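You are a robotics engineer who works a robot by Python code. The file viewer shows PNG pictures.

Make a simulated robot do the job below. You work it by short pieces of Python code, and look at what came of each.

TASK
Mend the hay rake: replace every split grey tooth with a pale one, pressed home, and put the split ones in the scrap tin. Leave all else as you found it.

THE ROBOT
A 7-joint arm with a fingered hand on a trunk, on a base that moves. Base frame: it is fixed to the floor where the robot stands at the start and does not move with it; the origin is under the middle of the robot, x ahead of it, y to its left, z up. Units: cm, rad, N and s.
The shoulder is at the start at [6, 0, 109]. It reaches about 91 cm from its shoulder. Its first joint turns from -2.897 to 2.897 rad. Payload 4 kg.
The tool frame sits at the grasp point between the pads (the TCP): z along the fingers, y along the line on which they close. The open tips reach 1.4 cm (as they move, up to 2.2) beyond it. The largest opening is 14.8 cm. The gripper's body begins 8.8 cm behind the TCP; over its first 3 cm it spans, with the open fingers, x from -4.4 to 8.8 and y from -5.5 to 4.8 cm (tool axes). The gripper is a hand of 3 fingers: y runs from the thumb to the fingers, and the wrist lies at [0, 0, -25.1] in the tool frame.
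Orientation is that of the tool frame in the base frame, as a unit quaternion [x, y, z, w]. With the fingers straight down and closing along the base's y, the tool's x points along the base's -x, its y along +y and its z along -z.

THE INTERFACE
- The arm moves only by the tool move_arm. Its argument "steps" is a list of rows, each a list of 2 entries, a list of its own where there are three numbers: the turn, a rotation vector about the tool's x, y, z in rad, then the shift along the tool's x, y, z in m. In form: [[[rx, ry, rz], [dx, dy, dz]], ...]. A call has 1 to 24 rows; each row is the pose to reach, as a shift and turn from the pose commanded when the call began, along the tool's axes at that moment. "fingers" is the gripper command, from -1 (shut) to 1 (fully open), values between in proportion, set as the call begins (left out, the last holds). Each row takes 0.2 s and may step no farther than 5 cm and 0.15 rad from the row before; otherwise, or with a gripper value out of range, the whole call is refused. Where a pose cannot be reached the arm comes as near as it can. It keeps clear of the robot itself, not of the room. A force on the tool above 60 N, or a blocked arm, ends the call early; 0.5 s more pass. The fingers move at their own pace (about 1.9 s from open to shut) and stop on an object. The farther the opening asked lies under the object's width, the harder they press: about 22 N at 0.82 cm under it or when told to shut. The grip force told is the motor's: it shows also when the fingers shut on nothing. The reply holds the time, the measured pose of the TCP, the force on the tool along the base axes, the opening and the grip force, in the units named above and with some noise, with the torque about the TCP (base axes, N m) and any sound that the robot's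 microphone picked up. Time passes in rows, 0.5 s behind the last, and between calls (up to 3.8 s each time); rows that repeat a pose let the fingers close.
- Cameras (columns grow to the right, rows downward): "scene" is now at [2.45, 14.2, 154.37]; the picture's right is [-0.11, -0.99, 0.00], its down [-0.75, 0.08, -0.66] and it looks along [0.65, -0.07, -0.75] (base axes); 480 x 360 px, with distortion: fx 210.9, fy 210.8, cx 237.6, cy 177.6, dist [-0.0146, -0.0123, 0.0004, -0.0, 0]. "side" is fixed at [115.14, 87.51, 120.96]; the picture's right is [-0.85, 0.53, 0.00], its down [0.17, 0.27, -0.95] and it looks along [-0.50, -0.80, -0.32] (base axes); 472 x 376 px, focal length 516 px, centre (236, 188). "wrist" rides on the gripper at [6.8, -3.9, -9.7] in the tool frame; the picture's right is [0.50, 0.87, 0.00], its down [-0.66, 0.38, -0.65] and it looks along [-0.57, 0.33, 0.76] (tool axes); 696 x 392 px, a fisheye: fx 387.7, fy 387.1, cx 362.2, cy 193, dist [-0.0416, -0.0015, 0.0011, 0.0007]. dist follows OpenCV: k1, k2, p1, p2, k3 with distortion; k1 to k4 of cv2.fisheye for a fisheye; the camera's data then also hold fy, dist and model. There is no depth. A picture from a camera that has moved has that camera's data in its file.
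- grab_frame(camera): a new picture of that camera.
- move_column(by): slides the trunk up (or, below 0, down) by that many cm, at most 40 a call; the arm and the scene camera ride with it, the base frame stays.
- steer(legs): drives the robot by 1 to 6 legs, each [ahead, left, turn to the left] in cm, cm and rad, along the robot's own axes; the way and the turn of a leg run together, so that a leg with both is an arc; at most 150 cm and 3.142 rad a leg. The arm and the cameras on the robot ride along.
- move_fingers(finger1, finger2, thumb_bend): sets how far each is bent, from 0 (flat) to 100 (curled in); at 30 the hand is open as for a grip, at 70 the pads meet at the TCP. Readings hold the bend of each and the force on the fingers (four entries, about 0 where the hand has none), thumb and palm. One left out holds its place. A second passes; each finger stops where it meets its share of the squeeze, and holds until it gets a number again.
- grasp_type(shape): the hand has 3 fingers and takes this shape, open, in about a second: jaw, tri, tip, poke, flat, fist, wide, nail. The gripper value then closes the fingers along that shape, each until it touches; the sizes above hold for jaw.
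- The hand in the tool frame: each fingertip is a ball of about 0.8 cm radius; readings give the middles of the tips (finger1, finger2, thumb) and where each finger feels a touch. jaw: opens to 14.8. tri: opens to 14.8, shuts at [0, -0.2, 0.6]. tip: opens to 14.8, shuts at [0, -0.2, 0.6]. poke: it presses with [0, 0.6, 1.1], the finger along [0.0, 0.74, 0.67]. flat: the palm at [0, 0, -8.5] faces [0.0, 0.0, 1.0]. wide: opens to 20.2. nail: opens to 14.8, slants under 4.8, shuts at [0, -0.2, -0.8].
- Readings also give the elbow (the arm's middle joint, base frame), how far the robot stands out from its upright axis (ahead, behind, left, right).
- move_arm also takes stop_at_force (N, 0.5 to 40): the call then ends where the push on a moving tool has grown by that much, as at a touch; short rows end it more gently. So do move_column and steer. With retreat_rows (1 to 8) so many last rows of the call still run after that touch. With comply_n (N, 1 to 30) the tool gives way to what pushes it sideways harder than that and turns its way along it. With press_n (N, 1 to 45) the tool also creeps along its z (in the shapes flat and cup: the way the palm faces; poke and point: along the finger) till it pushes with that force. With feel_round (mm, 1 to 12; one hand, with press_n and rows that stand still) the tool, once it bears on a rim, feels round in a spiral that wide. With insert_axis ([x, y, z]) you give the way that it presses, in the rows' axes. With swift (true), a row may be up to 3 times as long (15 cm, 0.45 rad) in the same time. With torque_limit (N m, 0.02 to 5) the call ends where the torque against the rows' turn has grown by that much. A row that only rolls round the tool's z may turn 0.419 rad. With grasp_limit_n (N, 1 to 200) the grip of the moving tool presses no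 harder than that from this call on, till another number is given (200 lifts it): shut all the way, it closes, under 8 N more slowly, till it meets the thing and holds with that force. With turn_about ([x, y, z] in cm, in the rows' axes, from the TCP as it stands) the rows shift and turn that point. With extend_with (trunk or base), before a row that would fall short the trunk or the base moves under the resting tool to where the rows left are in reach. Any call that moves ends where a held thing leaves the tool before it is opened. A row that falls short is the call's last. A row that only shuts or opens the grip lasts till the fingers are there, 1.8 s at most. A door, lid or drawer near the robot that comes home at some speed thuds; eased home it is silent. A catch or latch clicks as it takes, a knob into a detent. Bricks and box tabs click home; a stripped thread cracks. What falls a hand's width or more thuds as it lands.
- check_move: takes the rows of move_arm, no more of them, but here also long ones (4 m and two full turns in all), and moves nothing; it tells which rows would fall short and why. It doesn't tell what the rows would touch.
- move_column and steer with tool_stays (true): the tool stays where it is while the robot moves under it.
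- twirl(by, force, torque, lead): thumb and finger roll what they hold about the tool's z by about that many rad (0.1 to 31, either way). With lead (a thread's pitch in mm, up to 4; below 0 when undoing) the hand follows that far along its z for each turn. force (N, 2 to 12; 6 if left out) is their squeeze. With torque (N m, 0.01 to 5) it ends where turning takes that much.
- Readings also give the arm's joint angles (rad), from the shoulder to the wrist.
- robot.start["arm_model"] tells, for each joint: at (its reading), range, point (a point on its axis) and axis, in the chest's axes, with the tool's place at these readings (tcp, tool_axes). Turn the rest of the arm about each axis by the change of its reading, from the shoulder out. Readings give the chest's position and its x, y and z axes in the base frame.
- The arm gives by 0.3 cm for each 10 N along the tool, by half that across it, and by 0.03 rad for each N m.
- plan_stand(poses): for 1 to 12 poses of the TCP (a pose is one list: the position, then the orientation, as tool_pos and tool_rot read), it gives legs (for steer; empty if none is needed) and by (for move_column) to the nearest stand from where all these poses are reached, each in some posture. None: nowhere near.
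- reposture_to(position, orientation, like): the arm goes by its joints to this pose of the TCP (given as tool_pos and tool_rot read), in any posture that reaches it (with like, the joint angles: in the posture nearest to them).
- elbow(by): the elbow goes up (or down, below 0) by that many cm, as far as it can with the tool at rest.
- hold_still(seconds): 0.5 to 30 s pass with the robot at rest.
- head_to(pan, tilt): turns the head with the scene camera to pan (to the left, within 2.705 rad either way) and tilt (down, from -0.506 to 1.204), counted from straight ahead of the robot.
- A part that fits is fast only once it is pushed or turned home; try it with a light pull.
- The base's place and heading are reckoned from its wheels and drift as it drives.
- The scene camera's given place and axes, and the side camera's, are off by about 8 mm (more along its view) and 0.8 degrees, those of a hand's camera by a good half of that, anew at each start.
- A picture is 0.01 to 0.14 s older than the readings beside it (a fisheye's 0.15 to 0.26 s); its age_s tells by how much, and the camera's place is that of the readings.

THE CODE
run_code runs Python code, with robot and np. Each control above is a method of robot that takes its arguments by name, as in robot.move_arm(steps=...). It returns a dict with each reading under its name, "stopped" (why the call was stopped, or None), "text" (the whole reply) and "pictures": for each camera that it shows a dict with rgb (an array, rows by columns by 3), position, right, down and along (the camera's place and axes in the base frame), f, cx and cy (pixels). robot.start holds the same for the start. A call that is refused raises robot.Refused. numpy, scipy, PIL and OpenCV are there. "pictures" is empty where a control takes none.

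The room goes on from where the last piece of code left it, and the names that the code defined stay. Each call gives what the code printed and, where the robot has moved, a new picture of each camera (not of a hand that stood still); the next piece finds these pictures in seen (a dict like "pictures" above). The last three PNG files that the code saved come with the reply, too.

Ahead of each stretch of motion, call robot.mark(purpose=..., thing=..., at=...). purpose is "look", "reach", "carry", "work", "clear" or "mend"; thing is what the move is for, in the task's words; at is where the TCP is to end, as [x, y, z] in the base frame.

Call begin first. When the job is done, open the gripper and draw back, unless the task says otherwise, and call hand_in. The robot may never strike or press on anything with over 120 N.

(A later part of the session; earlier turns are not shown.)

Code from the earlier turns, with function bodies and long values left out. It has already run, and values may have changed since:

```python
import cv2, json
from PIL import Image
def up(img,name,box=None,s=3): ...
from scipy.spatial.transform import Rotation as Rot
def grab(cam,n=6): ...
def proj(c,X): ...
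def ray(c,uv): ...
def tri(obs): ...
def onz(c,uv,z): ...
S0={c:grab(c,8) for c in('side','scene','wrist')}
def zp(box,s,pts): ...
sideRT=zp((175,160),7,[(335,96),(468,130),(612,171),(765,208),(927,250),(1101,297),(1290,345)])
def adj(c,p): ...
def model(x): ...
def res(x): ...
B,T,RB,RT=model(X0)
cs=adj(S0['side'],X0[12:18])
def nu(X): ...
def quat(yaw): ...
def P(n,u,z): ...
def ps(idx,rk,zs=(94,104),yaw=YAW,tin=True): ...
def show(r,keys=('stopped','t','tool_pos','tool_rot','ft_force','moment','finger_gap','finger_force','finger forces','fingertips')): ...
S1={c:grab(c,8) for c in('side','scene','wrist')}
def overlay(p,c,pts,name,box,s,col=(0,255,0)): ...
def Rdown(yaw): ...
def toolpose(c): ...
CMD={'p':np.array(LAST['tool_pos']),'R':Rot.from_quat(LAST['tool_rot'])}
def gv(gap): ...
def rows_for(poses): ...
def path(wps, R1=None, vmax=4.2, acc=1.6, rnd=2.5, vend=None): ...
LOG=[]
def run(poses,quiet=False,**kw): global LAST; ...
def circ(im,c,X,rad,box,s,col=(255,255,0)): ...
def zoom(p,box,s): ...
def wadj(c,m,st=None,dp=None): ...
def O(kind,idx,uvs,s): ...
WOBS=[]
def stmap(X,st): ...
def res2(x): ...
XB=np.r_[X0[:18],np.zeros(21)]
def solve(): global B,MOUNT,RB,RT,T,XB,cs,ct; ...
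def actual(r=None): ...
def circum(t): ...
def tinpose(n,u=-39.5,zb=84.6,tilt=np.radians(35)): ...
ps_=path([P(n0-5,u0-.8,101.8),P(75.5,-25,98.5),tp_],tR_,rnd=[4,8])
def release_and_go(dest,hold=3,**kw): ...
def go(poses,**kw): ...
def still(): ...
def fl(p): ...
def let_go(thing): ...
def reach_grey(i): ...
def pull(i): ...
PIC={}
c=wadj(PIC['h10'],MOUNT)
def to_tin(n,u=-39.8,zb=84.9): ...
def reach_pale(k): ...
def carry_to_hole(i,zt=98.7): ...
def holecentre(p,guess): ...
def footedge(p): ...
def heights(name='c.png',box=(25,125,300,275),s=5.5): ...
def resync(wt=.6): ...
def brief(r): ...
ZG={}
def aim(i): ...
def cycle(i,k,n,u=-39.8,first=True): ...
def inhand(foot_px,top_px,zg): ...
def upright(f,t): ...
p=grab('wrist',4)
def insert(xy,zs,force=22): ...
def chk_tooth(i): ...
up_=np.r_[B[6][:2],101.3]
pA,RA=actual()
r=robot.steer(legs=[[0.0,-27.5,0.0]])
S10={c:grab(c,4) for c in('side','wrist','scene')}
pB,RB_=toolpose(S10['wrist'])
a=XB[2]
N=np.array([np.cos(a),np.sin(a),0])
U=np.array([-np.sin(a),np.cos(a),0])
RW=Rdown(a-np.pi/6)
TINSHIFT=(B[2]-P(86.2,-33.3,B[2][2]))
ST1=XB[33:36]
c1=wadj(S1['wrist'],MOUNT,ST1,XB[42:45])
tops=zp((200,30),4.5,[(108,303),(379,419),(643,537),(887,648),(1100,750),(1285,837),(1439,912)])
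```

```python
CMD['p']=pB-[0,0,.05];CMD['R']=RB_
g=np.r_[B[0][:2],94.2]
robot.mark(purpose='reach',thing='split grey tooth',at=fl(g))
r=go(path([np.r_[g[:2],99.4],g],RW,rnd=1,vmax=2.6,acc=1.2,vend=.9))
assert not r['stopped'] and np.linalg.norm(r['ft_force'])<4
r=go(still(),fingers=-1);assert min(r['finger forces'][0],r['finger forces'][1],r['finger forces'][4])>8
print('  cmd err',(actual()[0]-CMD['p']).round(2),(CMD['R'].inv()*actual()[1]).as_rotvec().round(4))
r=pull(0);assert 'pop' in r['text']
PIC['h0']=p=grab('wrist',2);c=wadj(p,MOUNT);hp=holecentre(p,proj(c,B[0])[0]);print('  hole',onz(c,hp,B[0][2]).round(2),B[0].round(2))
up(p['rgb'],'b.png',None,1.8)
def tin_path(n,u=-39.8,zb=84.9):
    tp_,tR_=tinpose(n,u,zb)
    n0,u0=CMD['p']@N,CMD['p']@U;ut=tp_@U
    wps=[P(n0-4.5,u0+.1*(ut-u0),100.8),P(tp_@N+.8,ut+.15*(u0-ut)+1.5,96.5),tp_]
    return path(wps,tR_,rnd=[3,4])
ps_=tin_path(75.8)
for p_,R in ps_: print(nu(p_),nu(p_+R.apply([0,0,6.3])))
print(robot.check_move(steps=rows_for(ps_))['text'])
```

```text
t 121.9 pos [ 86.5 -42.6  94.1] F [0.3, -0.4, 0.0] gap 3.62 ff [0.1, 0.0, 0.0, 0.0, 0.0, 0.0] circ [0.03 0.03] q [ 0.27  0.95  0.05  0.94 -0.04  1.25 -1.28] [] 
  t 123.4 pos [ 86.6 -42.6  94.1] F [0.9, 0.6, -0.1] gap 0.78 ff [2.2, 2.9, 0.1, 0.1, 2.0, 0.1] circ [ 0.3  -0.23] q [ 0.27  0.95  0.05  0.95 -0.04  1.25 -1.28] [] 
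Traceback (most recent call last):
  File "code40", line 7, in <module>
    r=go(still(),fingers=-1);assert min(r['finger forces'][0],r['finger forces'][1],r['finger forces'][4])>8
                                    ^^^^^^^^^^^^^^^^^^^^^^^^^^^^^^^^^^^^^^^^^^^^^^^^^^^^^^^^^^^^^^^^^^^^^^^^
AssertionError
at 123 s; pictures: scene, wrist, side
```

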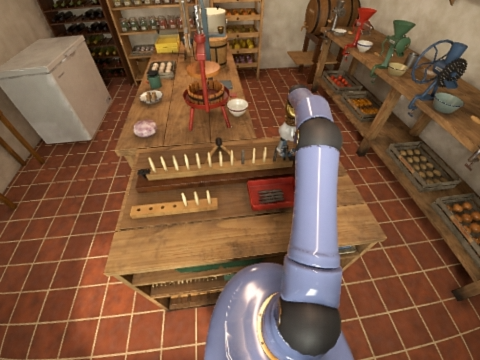

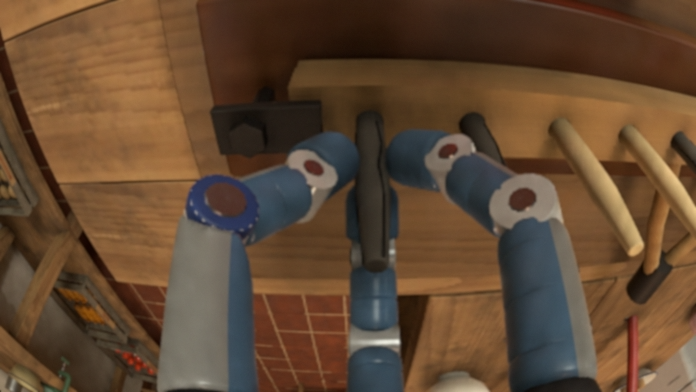

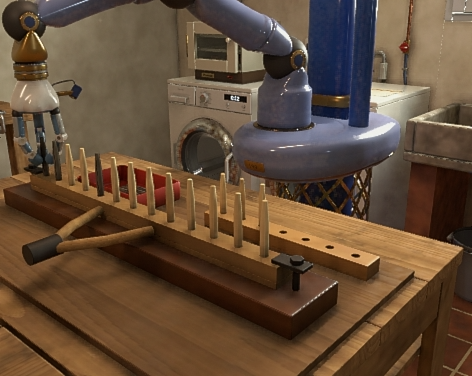

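```python
tp,tR=actual();print('  cmd err',(tp-CMD['p']).round(2),(CMD['R'].inv()*tR).as_rotvec().round(4),tp+tR.apply([.3,-.23,0]),B[0])
robot.mark(purpose='mend',thing='grip on the split grey tooth',at=fl(np.r_[B[0][:2],94.2]))
r=go([(CMD['p']-N*0.25,RW)]*2)
tp,tR=actual();print('  cmd err',(tp-CMD['p']).round(2),r['finger_force'],r['fingertips'])
```

```text
cmd err [ 0.21  0.16 -0.05] [ 0.0015 -0.0018 -0.0013] [ 94.70645281 -17.19864963  94.14615263] [ 94.84158313 -17.20958206  89.98991153]
  t 124.3 pos [ 86.4 -42.9  93.9] F [5.2, 1.6, 0.2] gap 0.77 ff [19.2, 19.2, 0.0, 0.0, 19.6, 0.0] circ [ 0.23 -0.11] q [ 0.27  0.94  0.05  0.96 -0.04  1.24 -1.28] [] 
  cmd err [ 0.23  0.17 -0.11] 22.1 [[0.95, 0.71, 0.64], [-0.67, 0.51, 0.55], [0.02, -1.18, 0.52]]
at 124 s; pictures: scene, wrist, side
```

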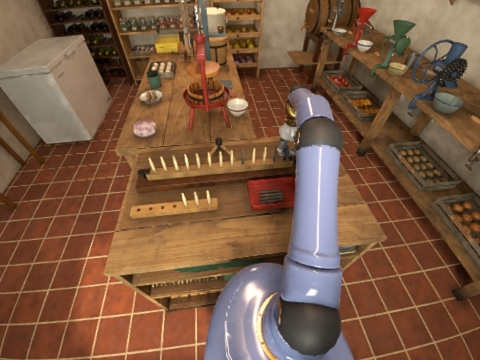

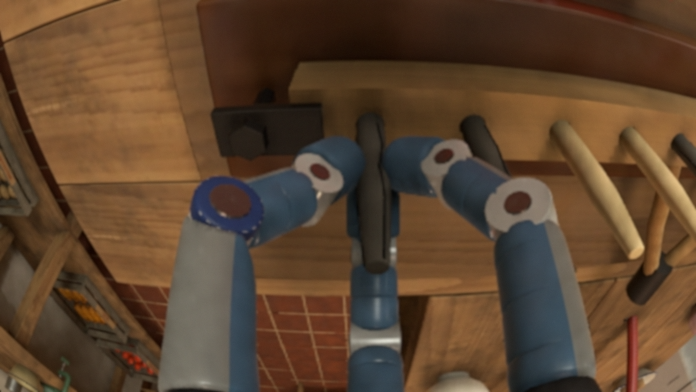

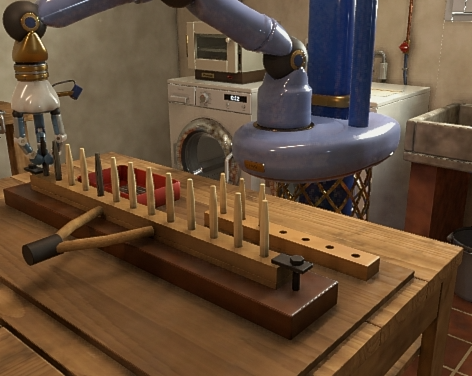

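```python
CMD['p']=CMD['p']+[0.16,0.14,-0.1]
p0=CMD['p']+N*0.08
robot.mark(purpose='work',thing='split grey tooth, pulled out',at=fl(p0+[0,0,4.5]))
r=go([(p0+[0,0,d],RW) for d in(.4,.9,1.4,1.9,2.4,2.9,3.4,3.9,4.3,4.6)],stop_at_force=38)
assert 'pop' in r['text'] and not r['stopped']
print('  cmd err',(actual()[0]-CMD['p']).round(2))
PIC['h0']=p=grab('wrist',2);c=wadj(p,MOUNT);hp=holecentre(p,proj(c,B[0])[0]);print('  hole',onz(c,hp,B[0][2]).round(2),B[0].round(2))
up(p['rgb'],'b.png',None,1.8)
def tin_path(n,u=-39.8,zb=84.9):
    tp_,tR_=tinpose(n,u,zb)
    n0,u0=CMD['p']@N,CMD['p']@U;ut=tp_@U
    wps=[P(n0-4.5,u0+.1*(ut-u0),100.8),P(tp_@N+.8,ut+.15*(u0-ut)+1.5,96.5),tp_]
    return path(wps,tR_,rnd=[3,4])
ps_=tin_path(75.8)
for p_,R in ps_: print(nu(p_),nu(p_+R.apply([0,0,6.3])))
print(robot.check_move(steps=rows_for(ps_))['text'])
c=wadj(PIC['tin6'],MOUNT,ST1)
print([nu(onz(c,np.array(uv)/1.3,84.15)) for uv in [(452,233),(612,392),(465,203),(636,366),(495,190),(514,158)]])
```

```text
t 126.8 pos [ 86.1 -42.8  98.8] F [-0.3, 0.7, 0.0] gap 0.79 ff [15.1, 11.4, 0.0, 0.1, 15.9, 0.0] circ [ 0.39 -0.25] q [ 0.27  0.9   0.05  0.89 -0.04  1.35 -1.28] ['heard: pop'] 
  cmd err [-0.18  0.01  0.28]
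  hole [ 94.74 -17.08  89.99] [ 94.84 -17.21  89.99]
[ 85.7 -42.7  99. ] [ 85.6 -42.9  92.7]
[ 84.  -42.5  99.8] [ 83.9 -43.   93.5]
[ 81.4 -41.4 100. ] [ 81.2 -42.4  93.8]
[ 79.6 -39.5  98.9] [ 79.3 -41.1  92.8]
[ 78.  -37.7  97.4] [ 77.8 -39.9  91.5]
[ 76.8 -36.6  95.1] [ 76.6 -39.3  89.4]
[ 76.2 -36.4  92.3] [ 76.1 -39.7  86.9]
[ 76.  -36.6  90.6] [ 76.  -40.1  85.4]
[ 75.9 -36.7  90. ] [ 75.9 -40.3  84.8]
every row is in reach
fingertips at the last pose, as now bent (base frame): [[81.8, -14.3, 89.2], [83.5, -14.0, 89.4], [83.3, -15.5, 90.3]]
[array([ 74.1, -39.2,  84.2]), array([ 74.4, -29.7,  84.2]), array([ 72.6, -39.4,  84.2]), array([ 72.7, -29.9,  84.2]), array([ 71.3, -38.7,  84.2]), array([ 69.7, -38.9,  84.2])]
at 127 s; pictures: scene, wrist, side, b.png
```

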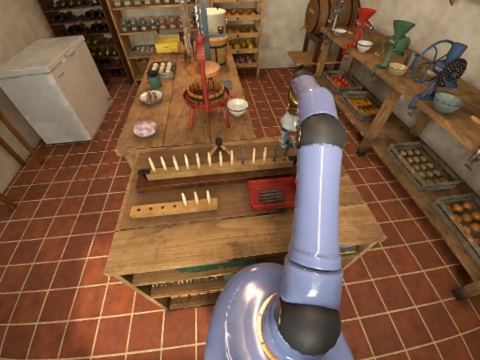

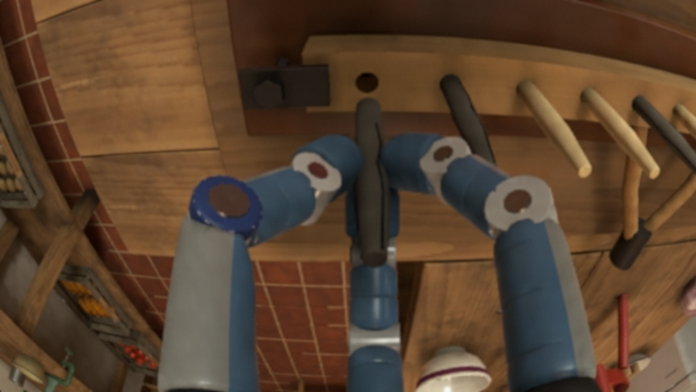

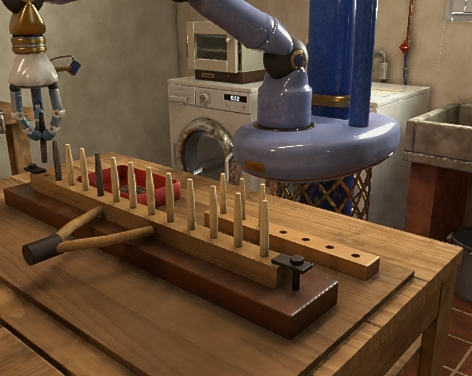

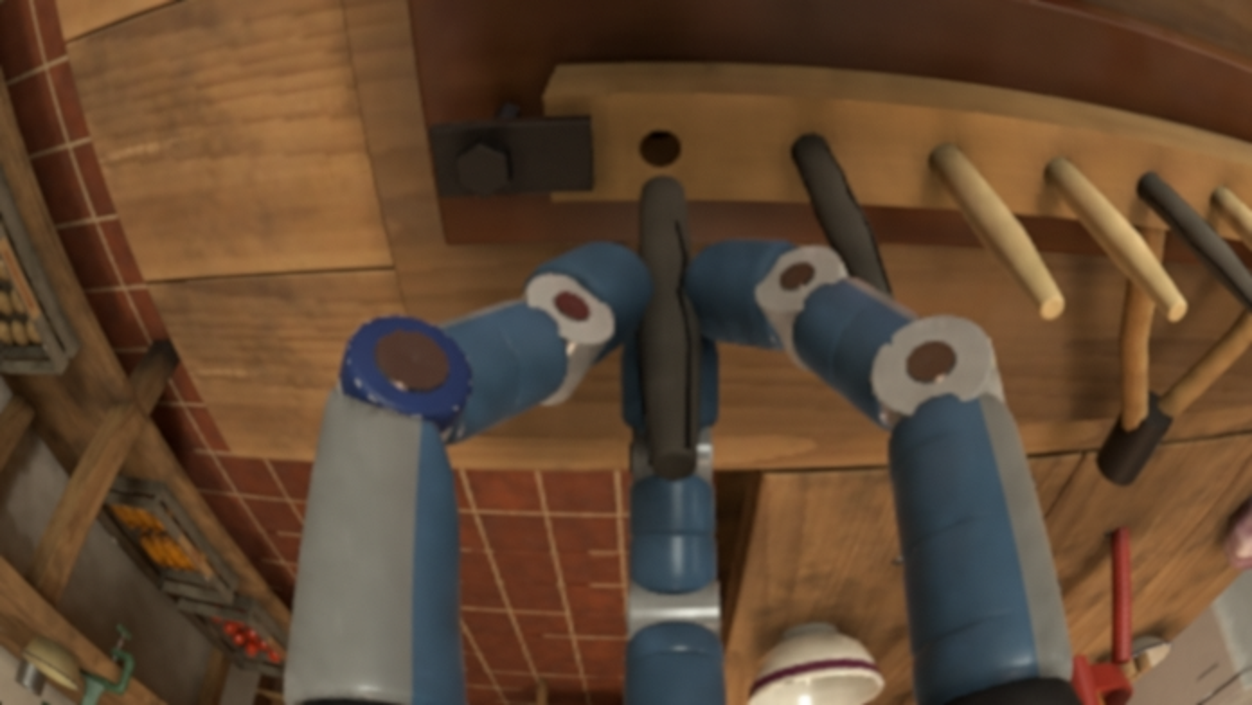

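```python
def to_tin(n,u=-39.8,zb=84.9):
    ps_=tin_path(n,u,zb)
    chk=robot.check_move(steps=rows_for(ps_));assert 'every row is in reach' in chk['text'],chk['text']
    robot.mark(purpose='carry',thing='split grey tooth to the scrap tin',at=fl(ps_[-1][0]))
    r=go(ps_);assert not r['stopped']
    print('  cmd err',(actual()[0]-CMD['p']).round(2))
    return let_go('split grey tooth in the scrap tin')
def reach_pale(k,gap=2.7):
    g=np.r_[RB[k][:2],89.9];p0=CMD['p'].copy()
    robot.mark(purpose='reach',thing='pale tooth',at=fl(g))
    ps_=path([p0+U*7+[0,0,8.6],np.r_[g[:2],98.2],g],RW,rnd=[6,2.6],vend=.8)
    k1=next(j for j,(p,R) in enumerate(ps_) if np.linalg.norm(p[:2]-g[:2])<1.5)
    rv=(CMD['R'].inv()*RW).as_rotvec();s=np.cumsum([np.linalg.norm(ps_[j][0]-(ps_[j-1][0] if j else p0)) for j in range(len(ps_))])
    fr=np.minimum(s/s[k1],1)
    if np.max(np.diff(np.r_[0,fr]))*np.linalg.norm(rv)>.145: fr=np.minimum((np.arange(len(ps_))+1)/(k1+1),1)
    ps_=[(p,CMD['R']*Rot.from_rotvec(rv*f)) for (p,R),f in zip(ps_,fr)]
    print([tuple(float(v) for v in nu(p)) for p,R in ps_][-7:])
    r=go(ps_,fingers=gv(gap));assert not r['stopped'] and np.linalg.norm(r['ft_force'])<4
    print('  cmd err',(actual()[0]-CMD['p']).round(2))
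    return r
to_tin(75.8)
PIC['tin0']=grab('wrist',1);up(PIC['tin0']['rgb'],'a.png',None,1.3)
reach_pale(2,3.0)
p=grab('wrist',3);PIC['pre2']=p
overlay(p,wadj(p,MOUNT),np.r_[RB,RT],'b.png',(230,90,630,300),3.8)
```

```text
t 129.3 pos [ 75.8 -36.6  90. ] F [-0.7, -0.2, -0.3] gap 0.87 ff [16.9, 10.7, 0.1, 0.0, 17.9, 0.0] circ [ 0.39 -0.31] q [-0.2   0.71 -0.13  1.7  -0.68  0.92 -1.  ] [] 
  cmd err [-0.09  0.04  0.22]
  t 130.6 pos [ 75.8 -36.7  90. ] F [-0.3, 0.6, -0.1] gap 3.57 ff [0.0, 0.1, 0.0, 0.0, 0.0, 0.0] circ [-0.07 -0.11] q [-0.2   0.71 -0.13  1.7  -0.68  0.92 -1.  ] [] 
[(72.0, -7.4, 98.3), (71.3, -3.3, 98.2), (70.8, -0.5, 96.5), (70.8, -0.4, 93.7), (70.8, -0.4, 91.6), (70.8, -0.4, 90.4), (70.8, -0.4, 89.9)]
  t 134.1 pos [70.8 -0.3 90.1] F [0.2, 0.3, 0.9] gap 2.97 ff [0.0, 0.0, 0.0, 0.0, 0.0, 0.0] circ [-0.01  0.01] q [-0.47  0.69  0.13  1.58 -0.1   0.88 -0.42] [] 
  cmd err [-0.16  0.08  0.17]
at 134 s; pictures: scene, wrist, side, a.png, b.png
```

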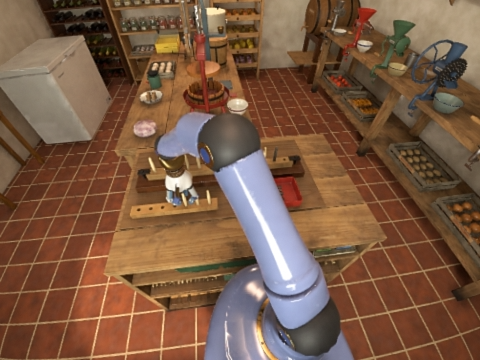

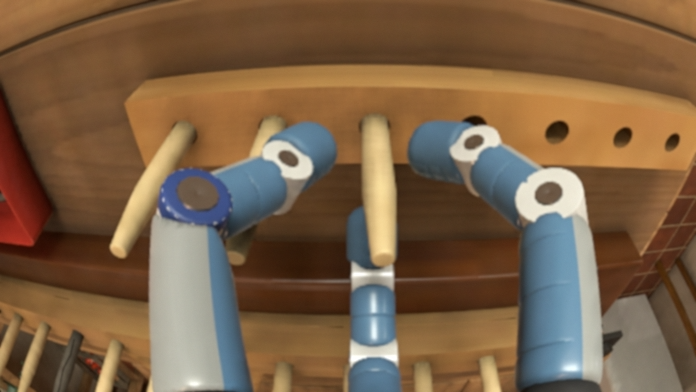

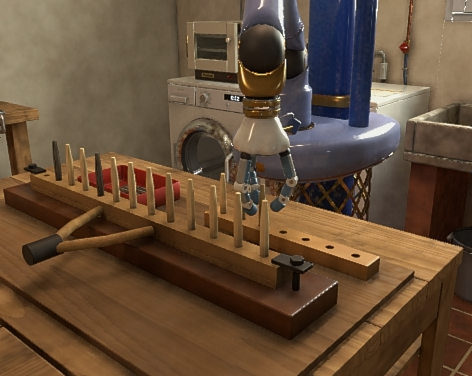

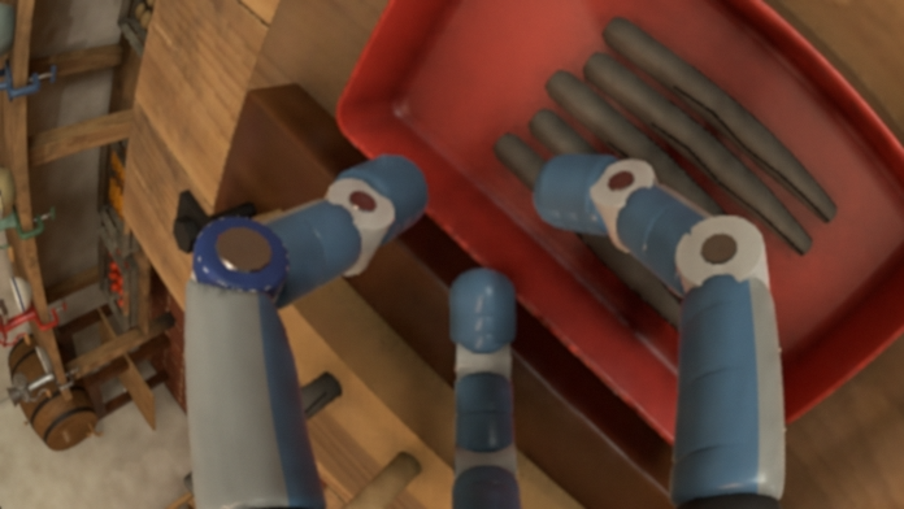

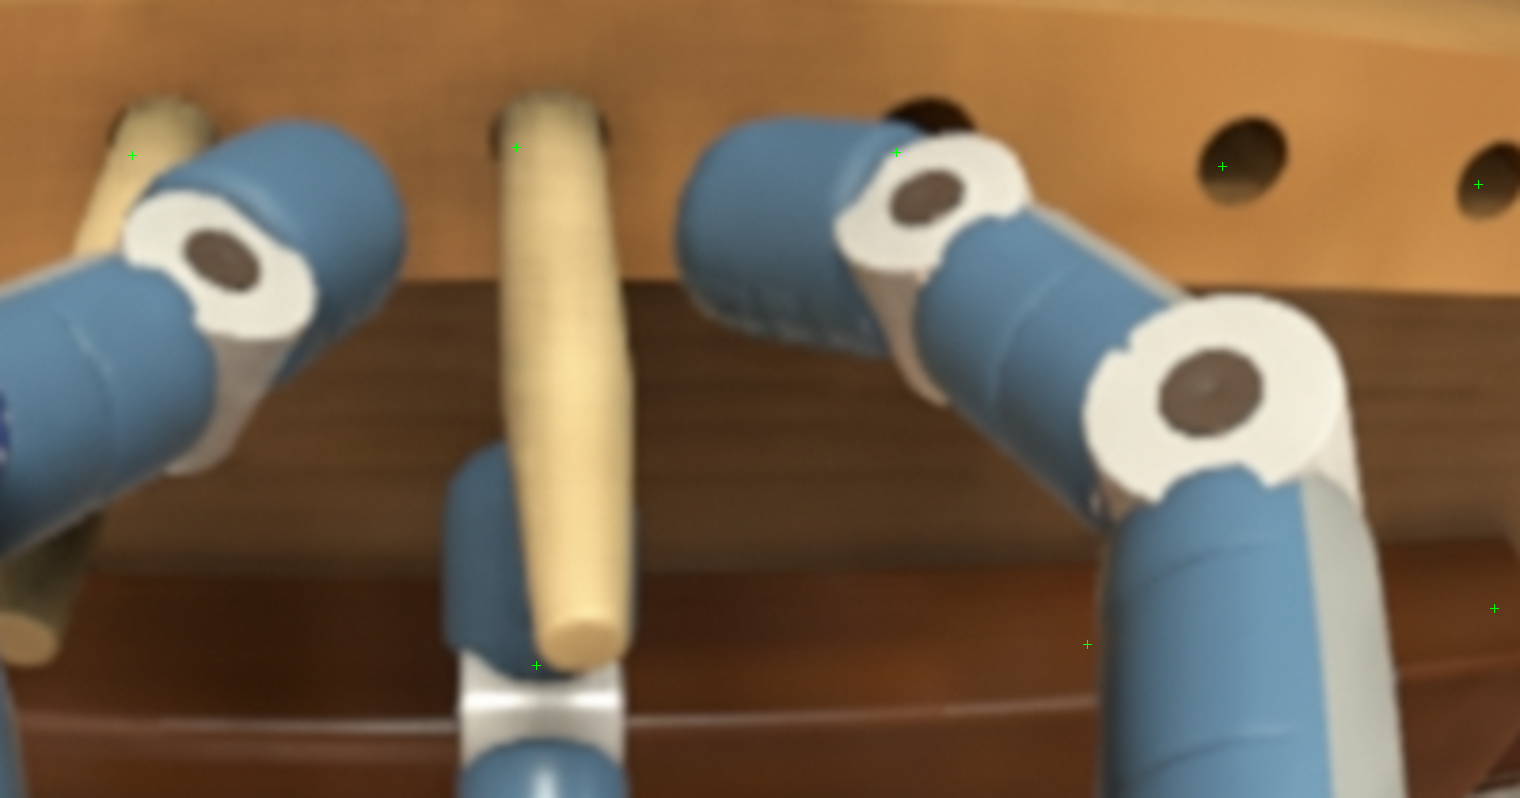

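```python
WOBS.append((PIC['pre2'],2,O('RB',[1,2,5,6],zp((230,90),3.8,[(164,142),(550,134),(1242,162),(1490,181)]),.6)+O('RT',[2],zp((230,90),3.8,[(582,645)]),.8)))
WOBS.append((PIC['h0'],2,O('B',[0],[holecentre(PIC['h0'],proj(wadj(PIC['h0'],MOUNT),B[0])[0])],.4)))
solve()
a=XB[2];N=np.array([np.cos(a),np.sin(a),0]);U=np.array([-np.sin(a),np.cos(a),0])
c=wadj(p,MOUNT);tp,tR=toolpose(p)
base=onz(c,zp((230,90),3.8,[(550,134)])[0],RB[2][2]);top=onz(c,zp((230,90),3.8,[(582,645)])[0],RT[2][2])
mid=(base+top)/2;print(base,top,RB[2],tp,'in hand',tR.inv().apply(mid-tp))
CMD['p']=CMD['p']+[-0.1,0.05,0.17]
g=np.r_[CMD['p'][:2]+(mid-tp)[:2],89.9]
robot.mark(purpose='reach',thing='pale tooth',at=fl(g))
r=go([(g,RW)]*3,fingers=-1,grasp_limit_n=7)
tp,tR=actual();ZG['z']=float(tp[2]);print(tp,r['fingertips'],r['finger_force'])
up(grab('wrist',2)['rgb'],'b.png',(230,80,510,300),4)
```

```text
geo [87.841  9.282  0.263  4.579 89.933 97.623 68.031 24.102  0.265  4.398 85.392 94.134] 
sd [0.068 0.065 0.002 0.007 0.054 0.05  0.081 0.078 0.002 0.01  0.062 0.066] 
mount [-0.597 -0.188 -1.164  0.     0.014  0.019] [0.041 0.042 0.059 0.001 0.001 0.001] 
stands [ 0.808  0.223 -0.016  1.047  0.408 -0.008 -0.     0.     0.   ] 
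dp [ 0.01  0.01 -0.31  0.24  0.13 -0.3  -0.03  0.   -0.02 -0.11  0.02 -0.26  0.16 -0.02 -0.26  0.02 -0.03 -0.18  0.06  0.02 -0.17  0.08  0.12 -0.32  0.05 -0.1   0.   -0.12 -0.09 -0.07 -0.2  -0.14 -0.11
  0.42  0.08 -0.39 -0.68  0.12  2.6   0.21 -0.19  0.06] rms 3.3 max 34.4
[68.13929324 19.71790819 85.39218401] [67.08889836 19.17047093 94.13429181] [69.18355426 19.8582873  85.39218401] [67.97925926 19.3955662  90.06629234] in hand [ 0.36524003 -0.03883752  0.30437138]
  t 135.2 pos [70.3  1.2 90. ] F [0.1, 0.7, -0.9] gap 0.69 ff [1.7, 1.8, 0.1, 0.0, 1.4, 0.0] circ [ 0.08 -0.04] q [-0.48  0.69  0.13  1.59 -0.1   0.87 -0.41] [] 
[67.57214414 19.35527875 89.93714945] [[1.1, 0.66, 0.71], [-1.02, 0.54, 0.71], [-0.02, -1.27, 0.61]] 6.8
at 135 s; pictures: scene, wrist, side, b.png
```

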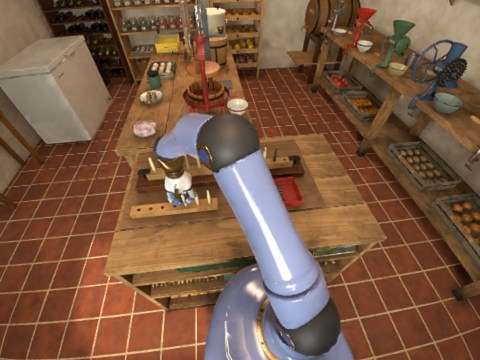

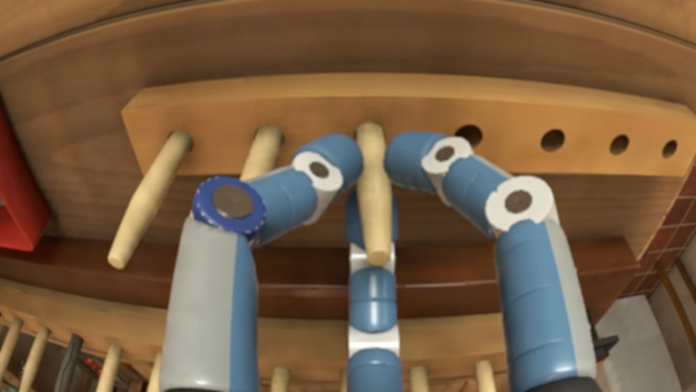

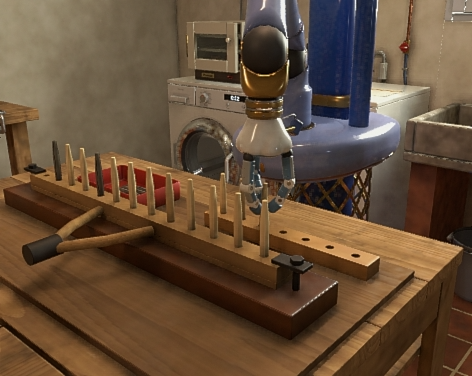

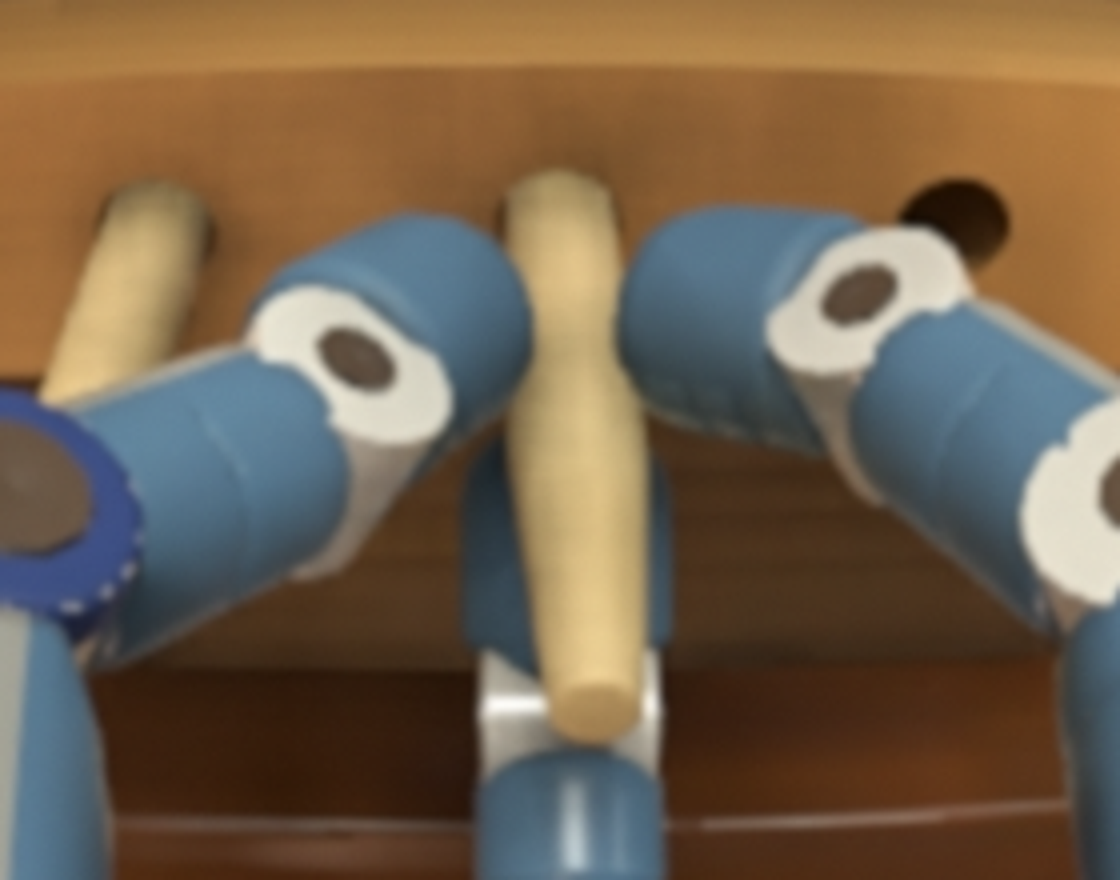

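```python
WOBS[-2]=(PIC['pre2'],2,O('RB',[1,2,4,5],zp((230,90),3.8,[(164,142),(550,134),(1242,162),(1490,181)]),.6)+O('RT',[2],zp((230,90),3.8,[(582,645)]),.8))
p=grab('wrist',3);PIC['p2']=p
WOBS.append((p,2,O('RB',[k for k in (4,5,6)],[holecentre(p,np.array(g_)) for g_ in ((553,140),(620,145),(670,149))],.7)+O('RB',[1,2,3],zp((230,80),4,[(156,228),(561,220),(953,226)]),.7)))
solve()
a=XB[2];N=np.array([np.cos(a),np.sin(a),0]);U=np.array([-np.sin(a),np.cos(a),0])
c=wadj(p,MOUNT);tp,tR=toolpose(p)
base=onz(c,zp((230,80),4,[(561,220)])[0],RB[2][2]);top=onz(c,zp((230,80),4,[(595,712)])[0],RT[2][2])
print(base,top,RB[2],tp,CMD['p'],'lean N,U',(top-base)@N,(top-base)@U)
print((RW.inv()*Rdown(a-np.pi/6)).as_rotvec())
```

```text
geo [87.099  9.424  0.281  4.604 89.951 97.636 66.774 23.859  0.28   4.493 85.769 93.255] 
sd [0.062 0.059 0.001 0.006 0.053 0.05  0.068 0.066 0.002 0.01  0.06  0.063] 
mount [-0.425 -0.284 -0.959 -0.002  0.007  0.009] [0.041 0.042 0.059 0.001 0.001 0.001] 
stands [-0.133 -0.125 -0.01   0.089 -0.039  0.    -0.     0.     0.   ] 
dp [ 0.    0.01 -0.06  0.1   0.01 -0.05 -0.03  0.03  0.08 -0.1   0.01 -0.1   0.04  0.01  0.03  0.03  0.03  0.   -0.03 -0.01  0.03 -0.12  0.06 -0.02  0.05 -0.    0.02 -0.   -0.03 -0.01  0.03 -0.12 -0.01
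 -0.08  0.12  0.05  0.03 -0.1   0.08  0.02 -0.03  0.    0.03  0.02  0.03] rms 0.62 max 2.7
[67.95209513 19.53091166 85.7685781 ] [67.2881931  19.36036183 93.25494703] [68.01336656 19.54028483 85.7685781 ] [67.57214414 19.35527875 89.93714945] [67.67712395 19.40969591 89.9       ] lean N,U -0.6851555243061294 0.020373004992653206
[0.         0.         0.00051016]
at 135 s; pictures: none, as the robot has not moved
```

```python
g=CMD['p']+[0.36,0.12,0]
robot.mark(purpose='mend',thing='pale tooth, stood upright in the grip',at=fl(g))
r=go([(g,RW)]*2)
p=grab('wrist',3);tp,tR=toolpose(p);ZG['z']=float(tp[2]);print(tp,r['fingertips'],r['finger_force'])
up(p['rgb'],'b.png',(230,80,510,300),4)
```

```text
t 135.7 pos [70.7 -0.1 89.8] F [-0.5, -0.8, 0.3] gap 0.87 ff [6.1, 5.8, 0.1, 0.0, 6.0, 0.0] circ [ 0.12 -0.01] q [-0.47  0.69  0.13  1.58 -0.1   0.88 -0.42] [] 
[67.96058959 19.53763047 89.95629481] [[1.13, 0.5, 0.56], [-0.87, 0.55, 0.64], [-0.01, -1.14, 0.46]] 7.3
at 136 s; pictures: scene, wrist, side, b.png
```

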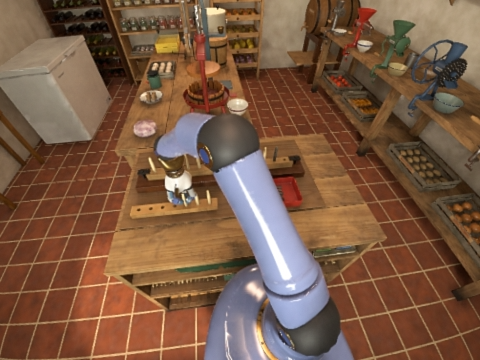

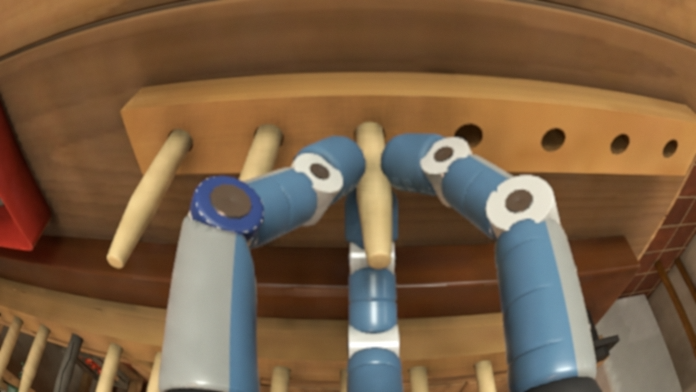

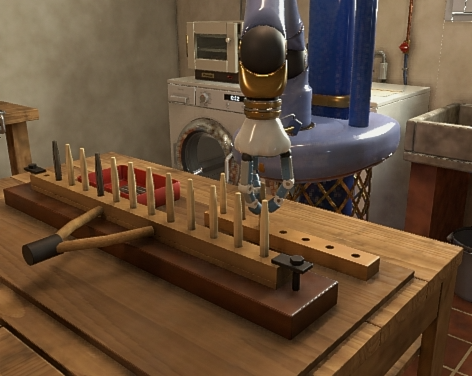

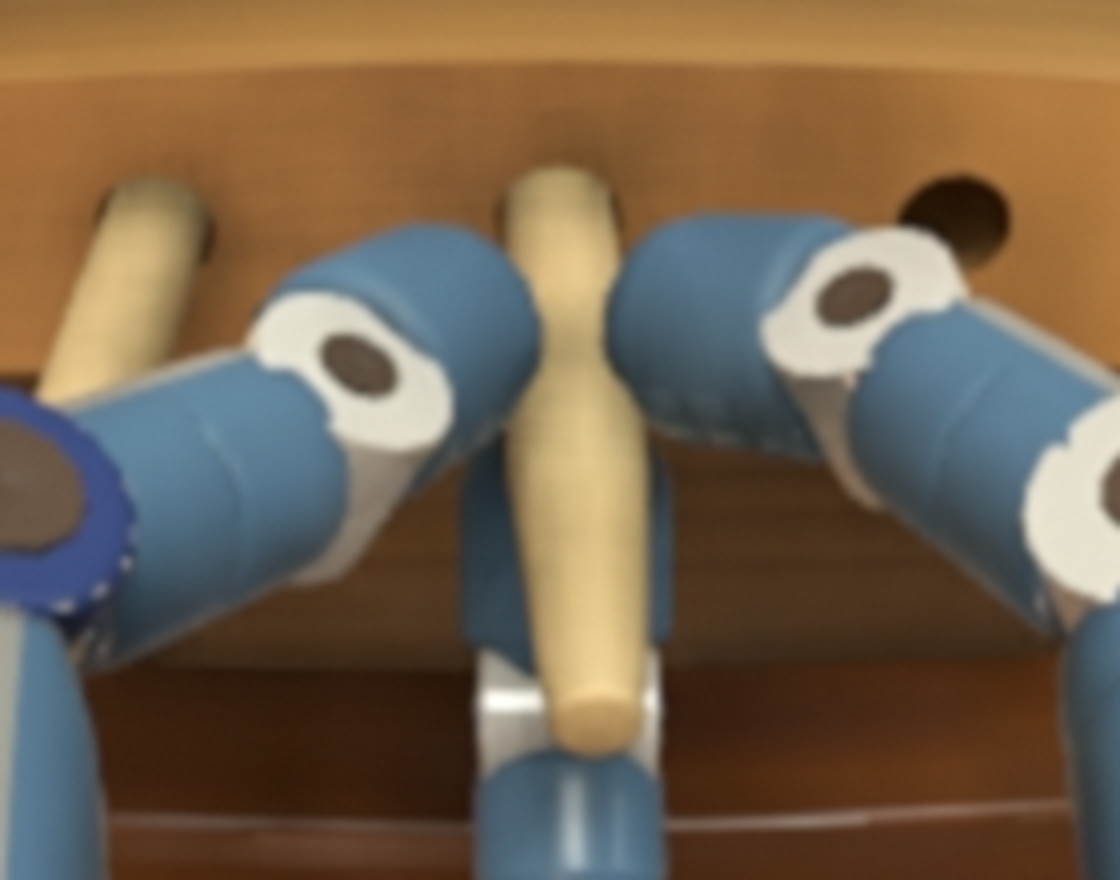

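```python
def carry_far(i,zt=98.7):
    p0=CMD['p'].copy()
    dest=np.r_[B[i][:2],zt]-np.array([0.06,0.03,0])
    robot.mark(purpose='carry',thing='pale tooth',at=fl(np.r_[dest[:2],94.2]))
    w1=np.r_[p0[:2],96.8];w2=w1+N*6.5-U*3.5+[0,0,1.8]
    ps_=path([w1,w2,dest-N*5.5+U*1.0+[0,0,1.8],dest+[0,0,1.6],dest],RW,rnd=[2.5,3.5,3,1.3],acc=1.0,vend=.7,vmax=4.2)
    print([tuple(float(v) for v in nu(p)) for p,R in ps_])
    chk=robot.check_move(steps=rows_for(ps_));assert 'every row is in reach' in chk['text'],chk['text']
    r=go(ps_,fingers=-1,grasp_limit_n=200);assert not r['stopped']
def topcentre(p):
    # lower rim of the held tooth's top face against the blue/grey finger behind it
    im=p['rgb'].astype(np.float32);f=im[...,0]-im[...,2]
    x0,y0=335,235;f=cv2.resize(f[y0:y0+60,x0:x0+90],None,fx=5,fy=5,interpolation=cv2.INTER_CUBIC)
    return f
def look(i):
    p=grab('wrist',4);PIC['hov%d'%i]=p;c=wadj(p,MOUNT);tp,tR=toolpose(p)
    hp=holecentre(p,proj(c,B[i])[0]);h=onz(c,hp,B[i][2]);fe,w=footedge(p)
    print('hole seen',h.round(2),'model',B[i].round(2),'foot px',fe.round(1),round(w,1),'tcp',tp.round(2),'cmd',CMD['p'].round(2),ZG)
    box=(300,55,440,295);im=zoom(p,box,4.5)
    for uv in (hp,fe): cv2.drawMarker(im,tuple(int(v) for v in ((uv+.5-np.array(box[:2]))*4.5).round()),(0,255,0),cv2.MARKER_CROSS,11,1)
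    s=grab('side',4);u,v=proj(cs,B[i])[0].astype(int);box=(u-25,v-95,u+25,v+13);im2=zoom(s,box,10)
    Image.fromarray(np.hstack([im,im2])).save('c.png')
    return h,fe,tp,tR
carry_far(0)
h,fe,tp,tR=look(0)
```

```text
[(70.8, -0.1, 90.6), (70.8, -0.1, 92.2), (70.8, -0.1, 94.8), (72.7, -1.2, 97.3), (76.0, -3.3, 98.3), (77.6, -7.0, 98.8), (77.9, -11.0, 99.0), (78.3, -15.0, 99.2), (78.7, -19.0, 99.4), (79.0, -23.1, 99.6), (79.4, -27.1, 99.8), (79.8, -31.1, 100.0), (80.1, -35.2, 100.2), (80.5, -38.9, 100.4), (81.9, -41.6, 100.4), (84.1, -42.4, 100.4), (85.8, -42.7, 100.1), (86.2, -42.7, 99.1), (86.2, -42.8, 98.7)]
  t 139.9 pos [ 86.2 -42.8  98.8] F [1.2, -0.2, 0.0] gap 0.8 ff [20.2, 19.1, 0.0, 0.0, 19.0, 0.0] circ [0.04 0.09] q [ 0.27  0.91  0.03  0.88 -0.02  1.36 -1.3 ] [] 
hole seen [ 94.73 -17.07  89.95] model [ 94.76 -17.11  89.95] foot px [370.4  99.2] 22.0 tcp [ 94.72 -17.29  98.67] cmd [ 94.7  -17.14  98.7 ] {'z': 89.95629480576855}
at 140 s; pictures: scene, wrist, side, c.png
```

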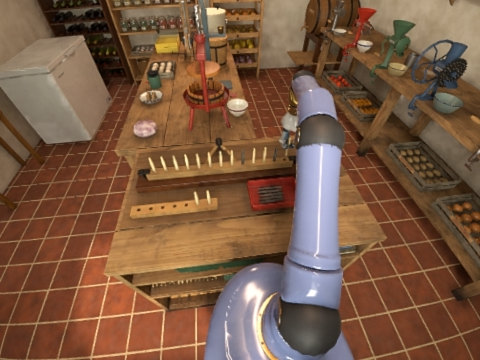

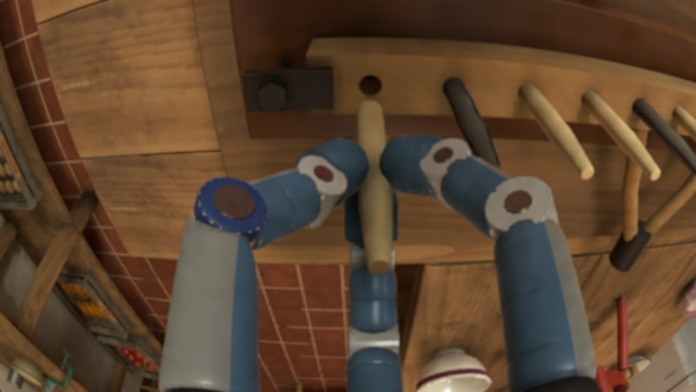

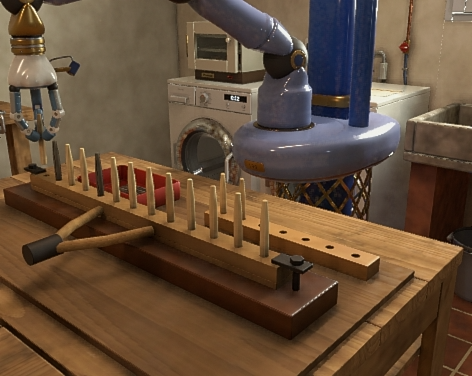

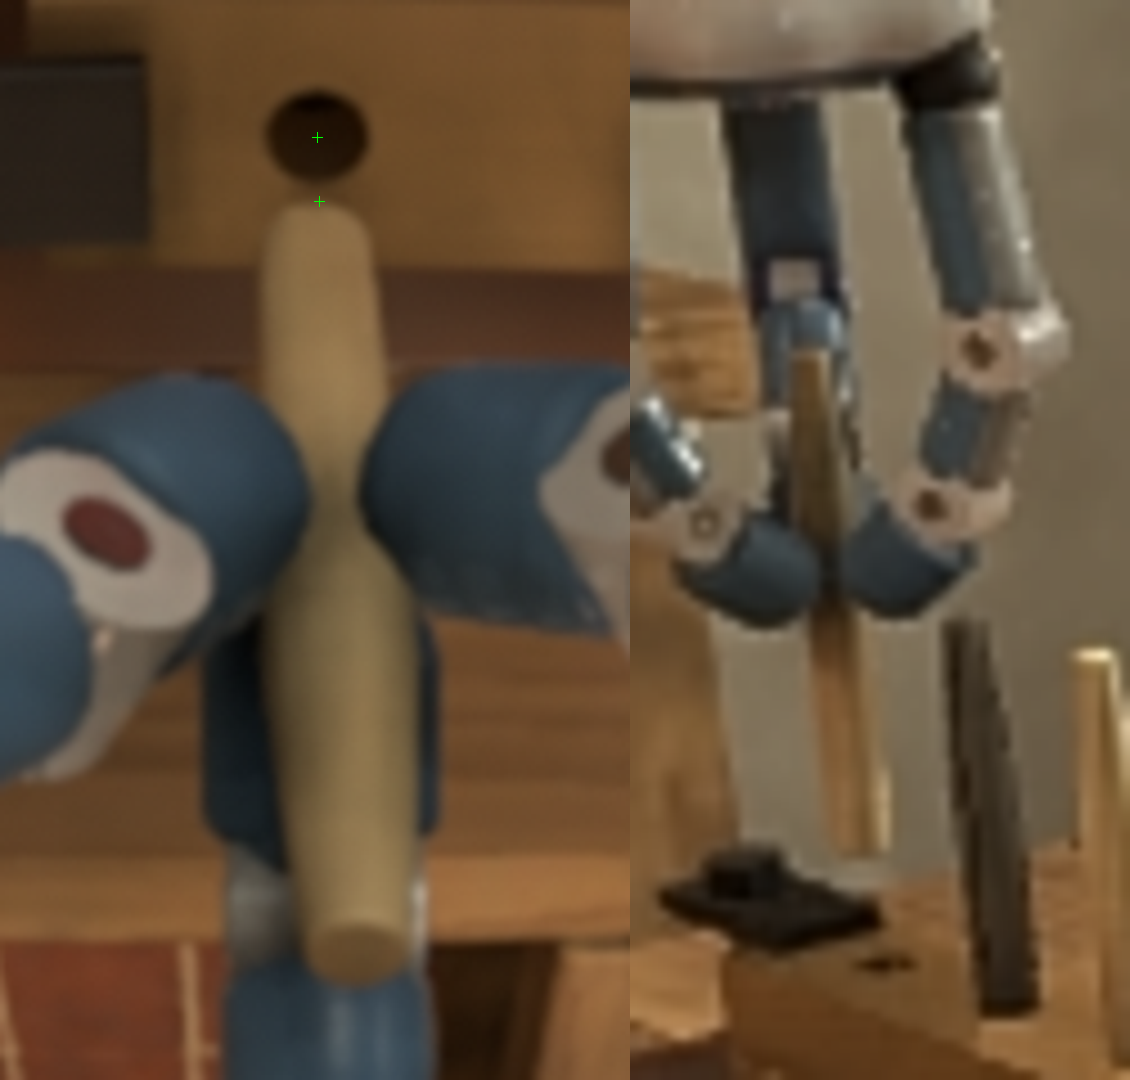

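```python
def plan_insert(h,i,foot_px,top_px,tp,tR):
    f,t=inhand(foot_px,top_px,ZG['z']);RI,ang=upright(f,t)
    hm=.7*h+.3*B[i];err=tp-CMD['p']
    xy=(hm-RI.apply(f)-.5*err)[:2];zs=94.25+ZG['z']-89.9
    print('foot in hand',f.round(2),'top',t.round(2),'tilt',round(ang,1),'foot-hole now',(tp+tR.apply(f)-hm).round(2),'xy',xy.round(2),'cmd',CMD['p'].round(2))
    return xy,zs,RI
def insert(xy,zs,R,force=22):
    p0=CMD['p'].copy();R0=CMD['R'];z0=p0[2];n=int(np.ceil((z0-zs-.25)/.48));rv=(R0.inv()*R).as_rotvec()
    robot.mark(purpose='carry',thing='pale tooth into its hole',at=fl(np.r_[xy,zs+.25]))
    poses=[]
    for j,z in enumerate(np.linspace(z0,zs+.25,n+1)[1:]):
        f_=min(1,(j+1)/2);poses.append((np.r_[p0[:2]+f_*(xy-p0[:2]),z],R0*Rot.from_rotvec(rv*f_)))
    r=go(poses,stop_at_force=8)
    assert not r['stopped'],'met the rim'
    robot.mark(purpose='work',thing='pale tooth, pressed home',at=fl(np.r_[xy,zs]))
    r=go([(np.r_[xy,z],R) for z in np.arange(zs+.05,zs-1.9,-.2)],stop_at_force=force)
    tp=actual()[0]
    if r['stopped']: CMD['p']=np.r_[xy,tp[2]-0.26];CMD['R']=R
    print('  seated at',tp.round(2))
    return r
xy,zs,RI=plan_insert(h,0,np.array([370.2,99.2]),zp((300,55),4.5,[(358,953)])[0],tp,tR)
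assert np.linalg.norm(xy-CMD['p'][:2])<.6
r=insert(xy,zs,RI)
heights();
```

```text
foot in hand [-0.16  0.3   6.56] top [ 0.04  0.25 -3.32] tilt 1.2 foot-hole now [0.17 0.04 2.17] xy [ 94.64 -17.26] cmd [ 94.7  -17.14  98.7 ]
  t 142.0 pos [ 86.  -42.9  94.5] F [0.6, 0.9, -0.1] gap 0.8 ff [20.8, 19.6, 0.0, 0.1, 18.5, 0.0] circ [0.04 0.09] q [ 0.27  0.94  0.03  0.94 -0.03  1.28 -1.3 ] [] 
  t 144.5 pos [ 86.2 -42.8  94.1] F [0.5, 2.1, 6.2] gap 0.97 ff [23.7, 22.4, 0.0, 0.0, 20.8, 0.1] circ [0.04 0.12] q [ 0.27  0.95  0.03  0.94 -0.03  1.27 -1.3 ] ['heard: snap'] stopped in row 10: the force on the tool changed by as much 
  seated at [ 94.52 -17.24  94.08]
at 144 s; pictures: scene, wrist, side, c.png
```

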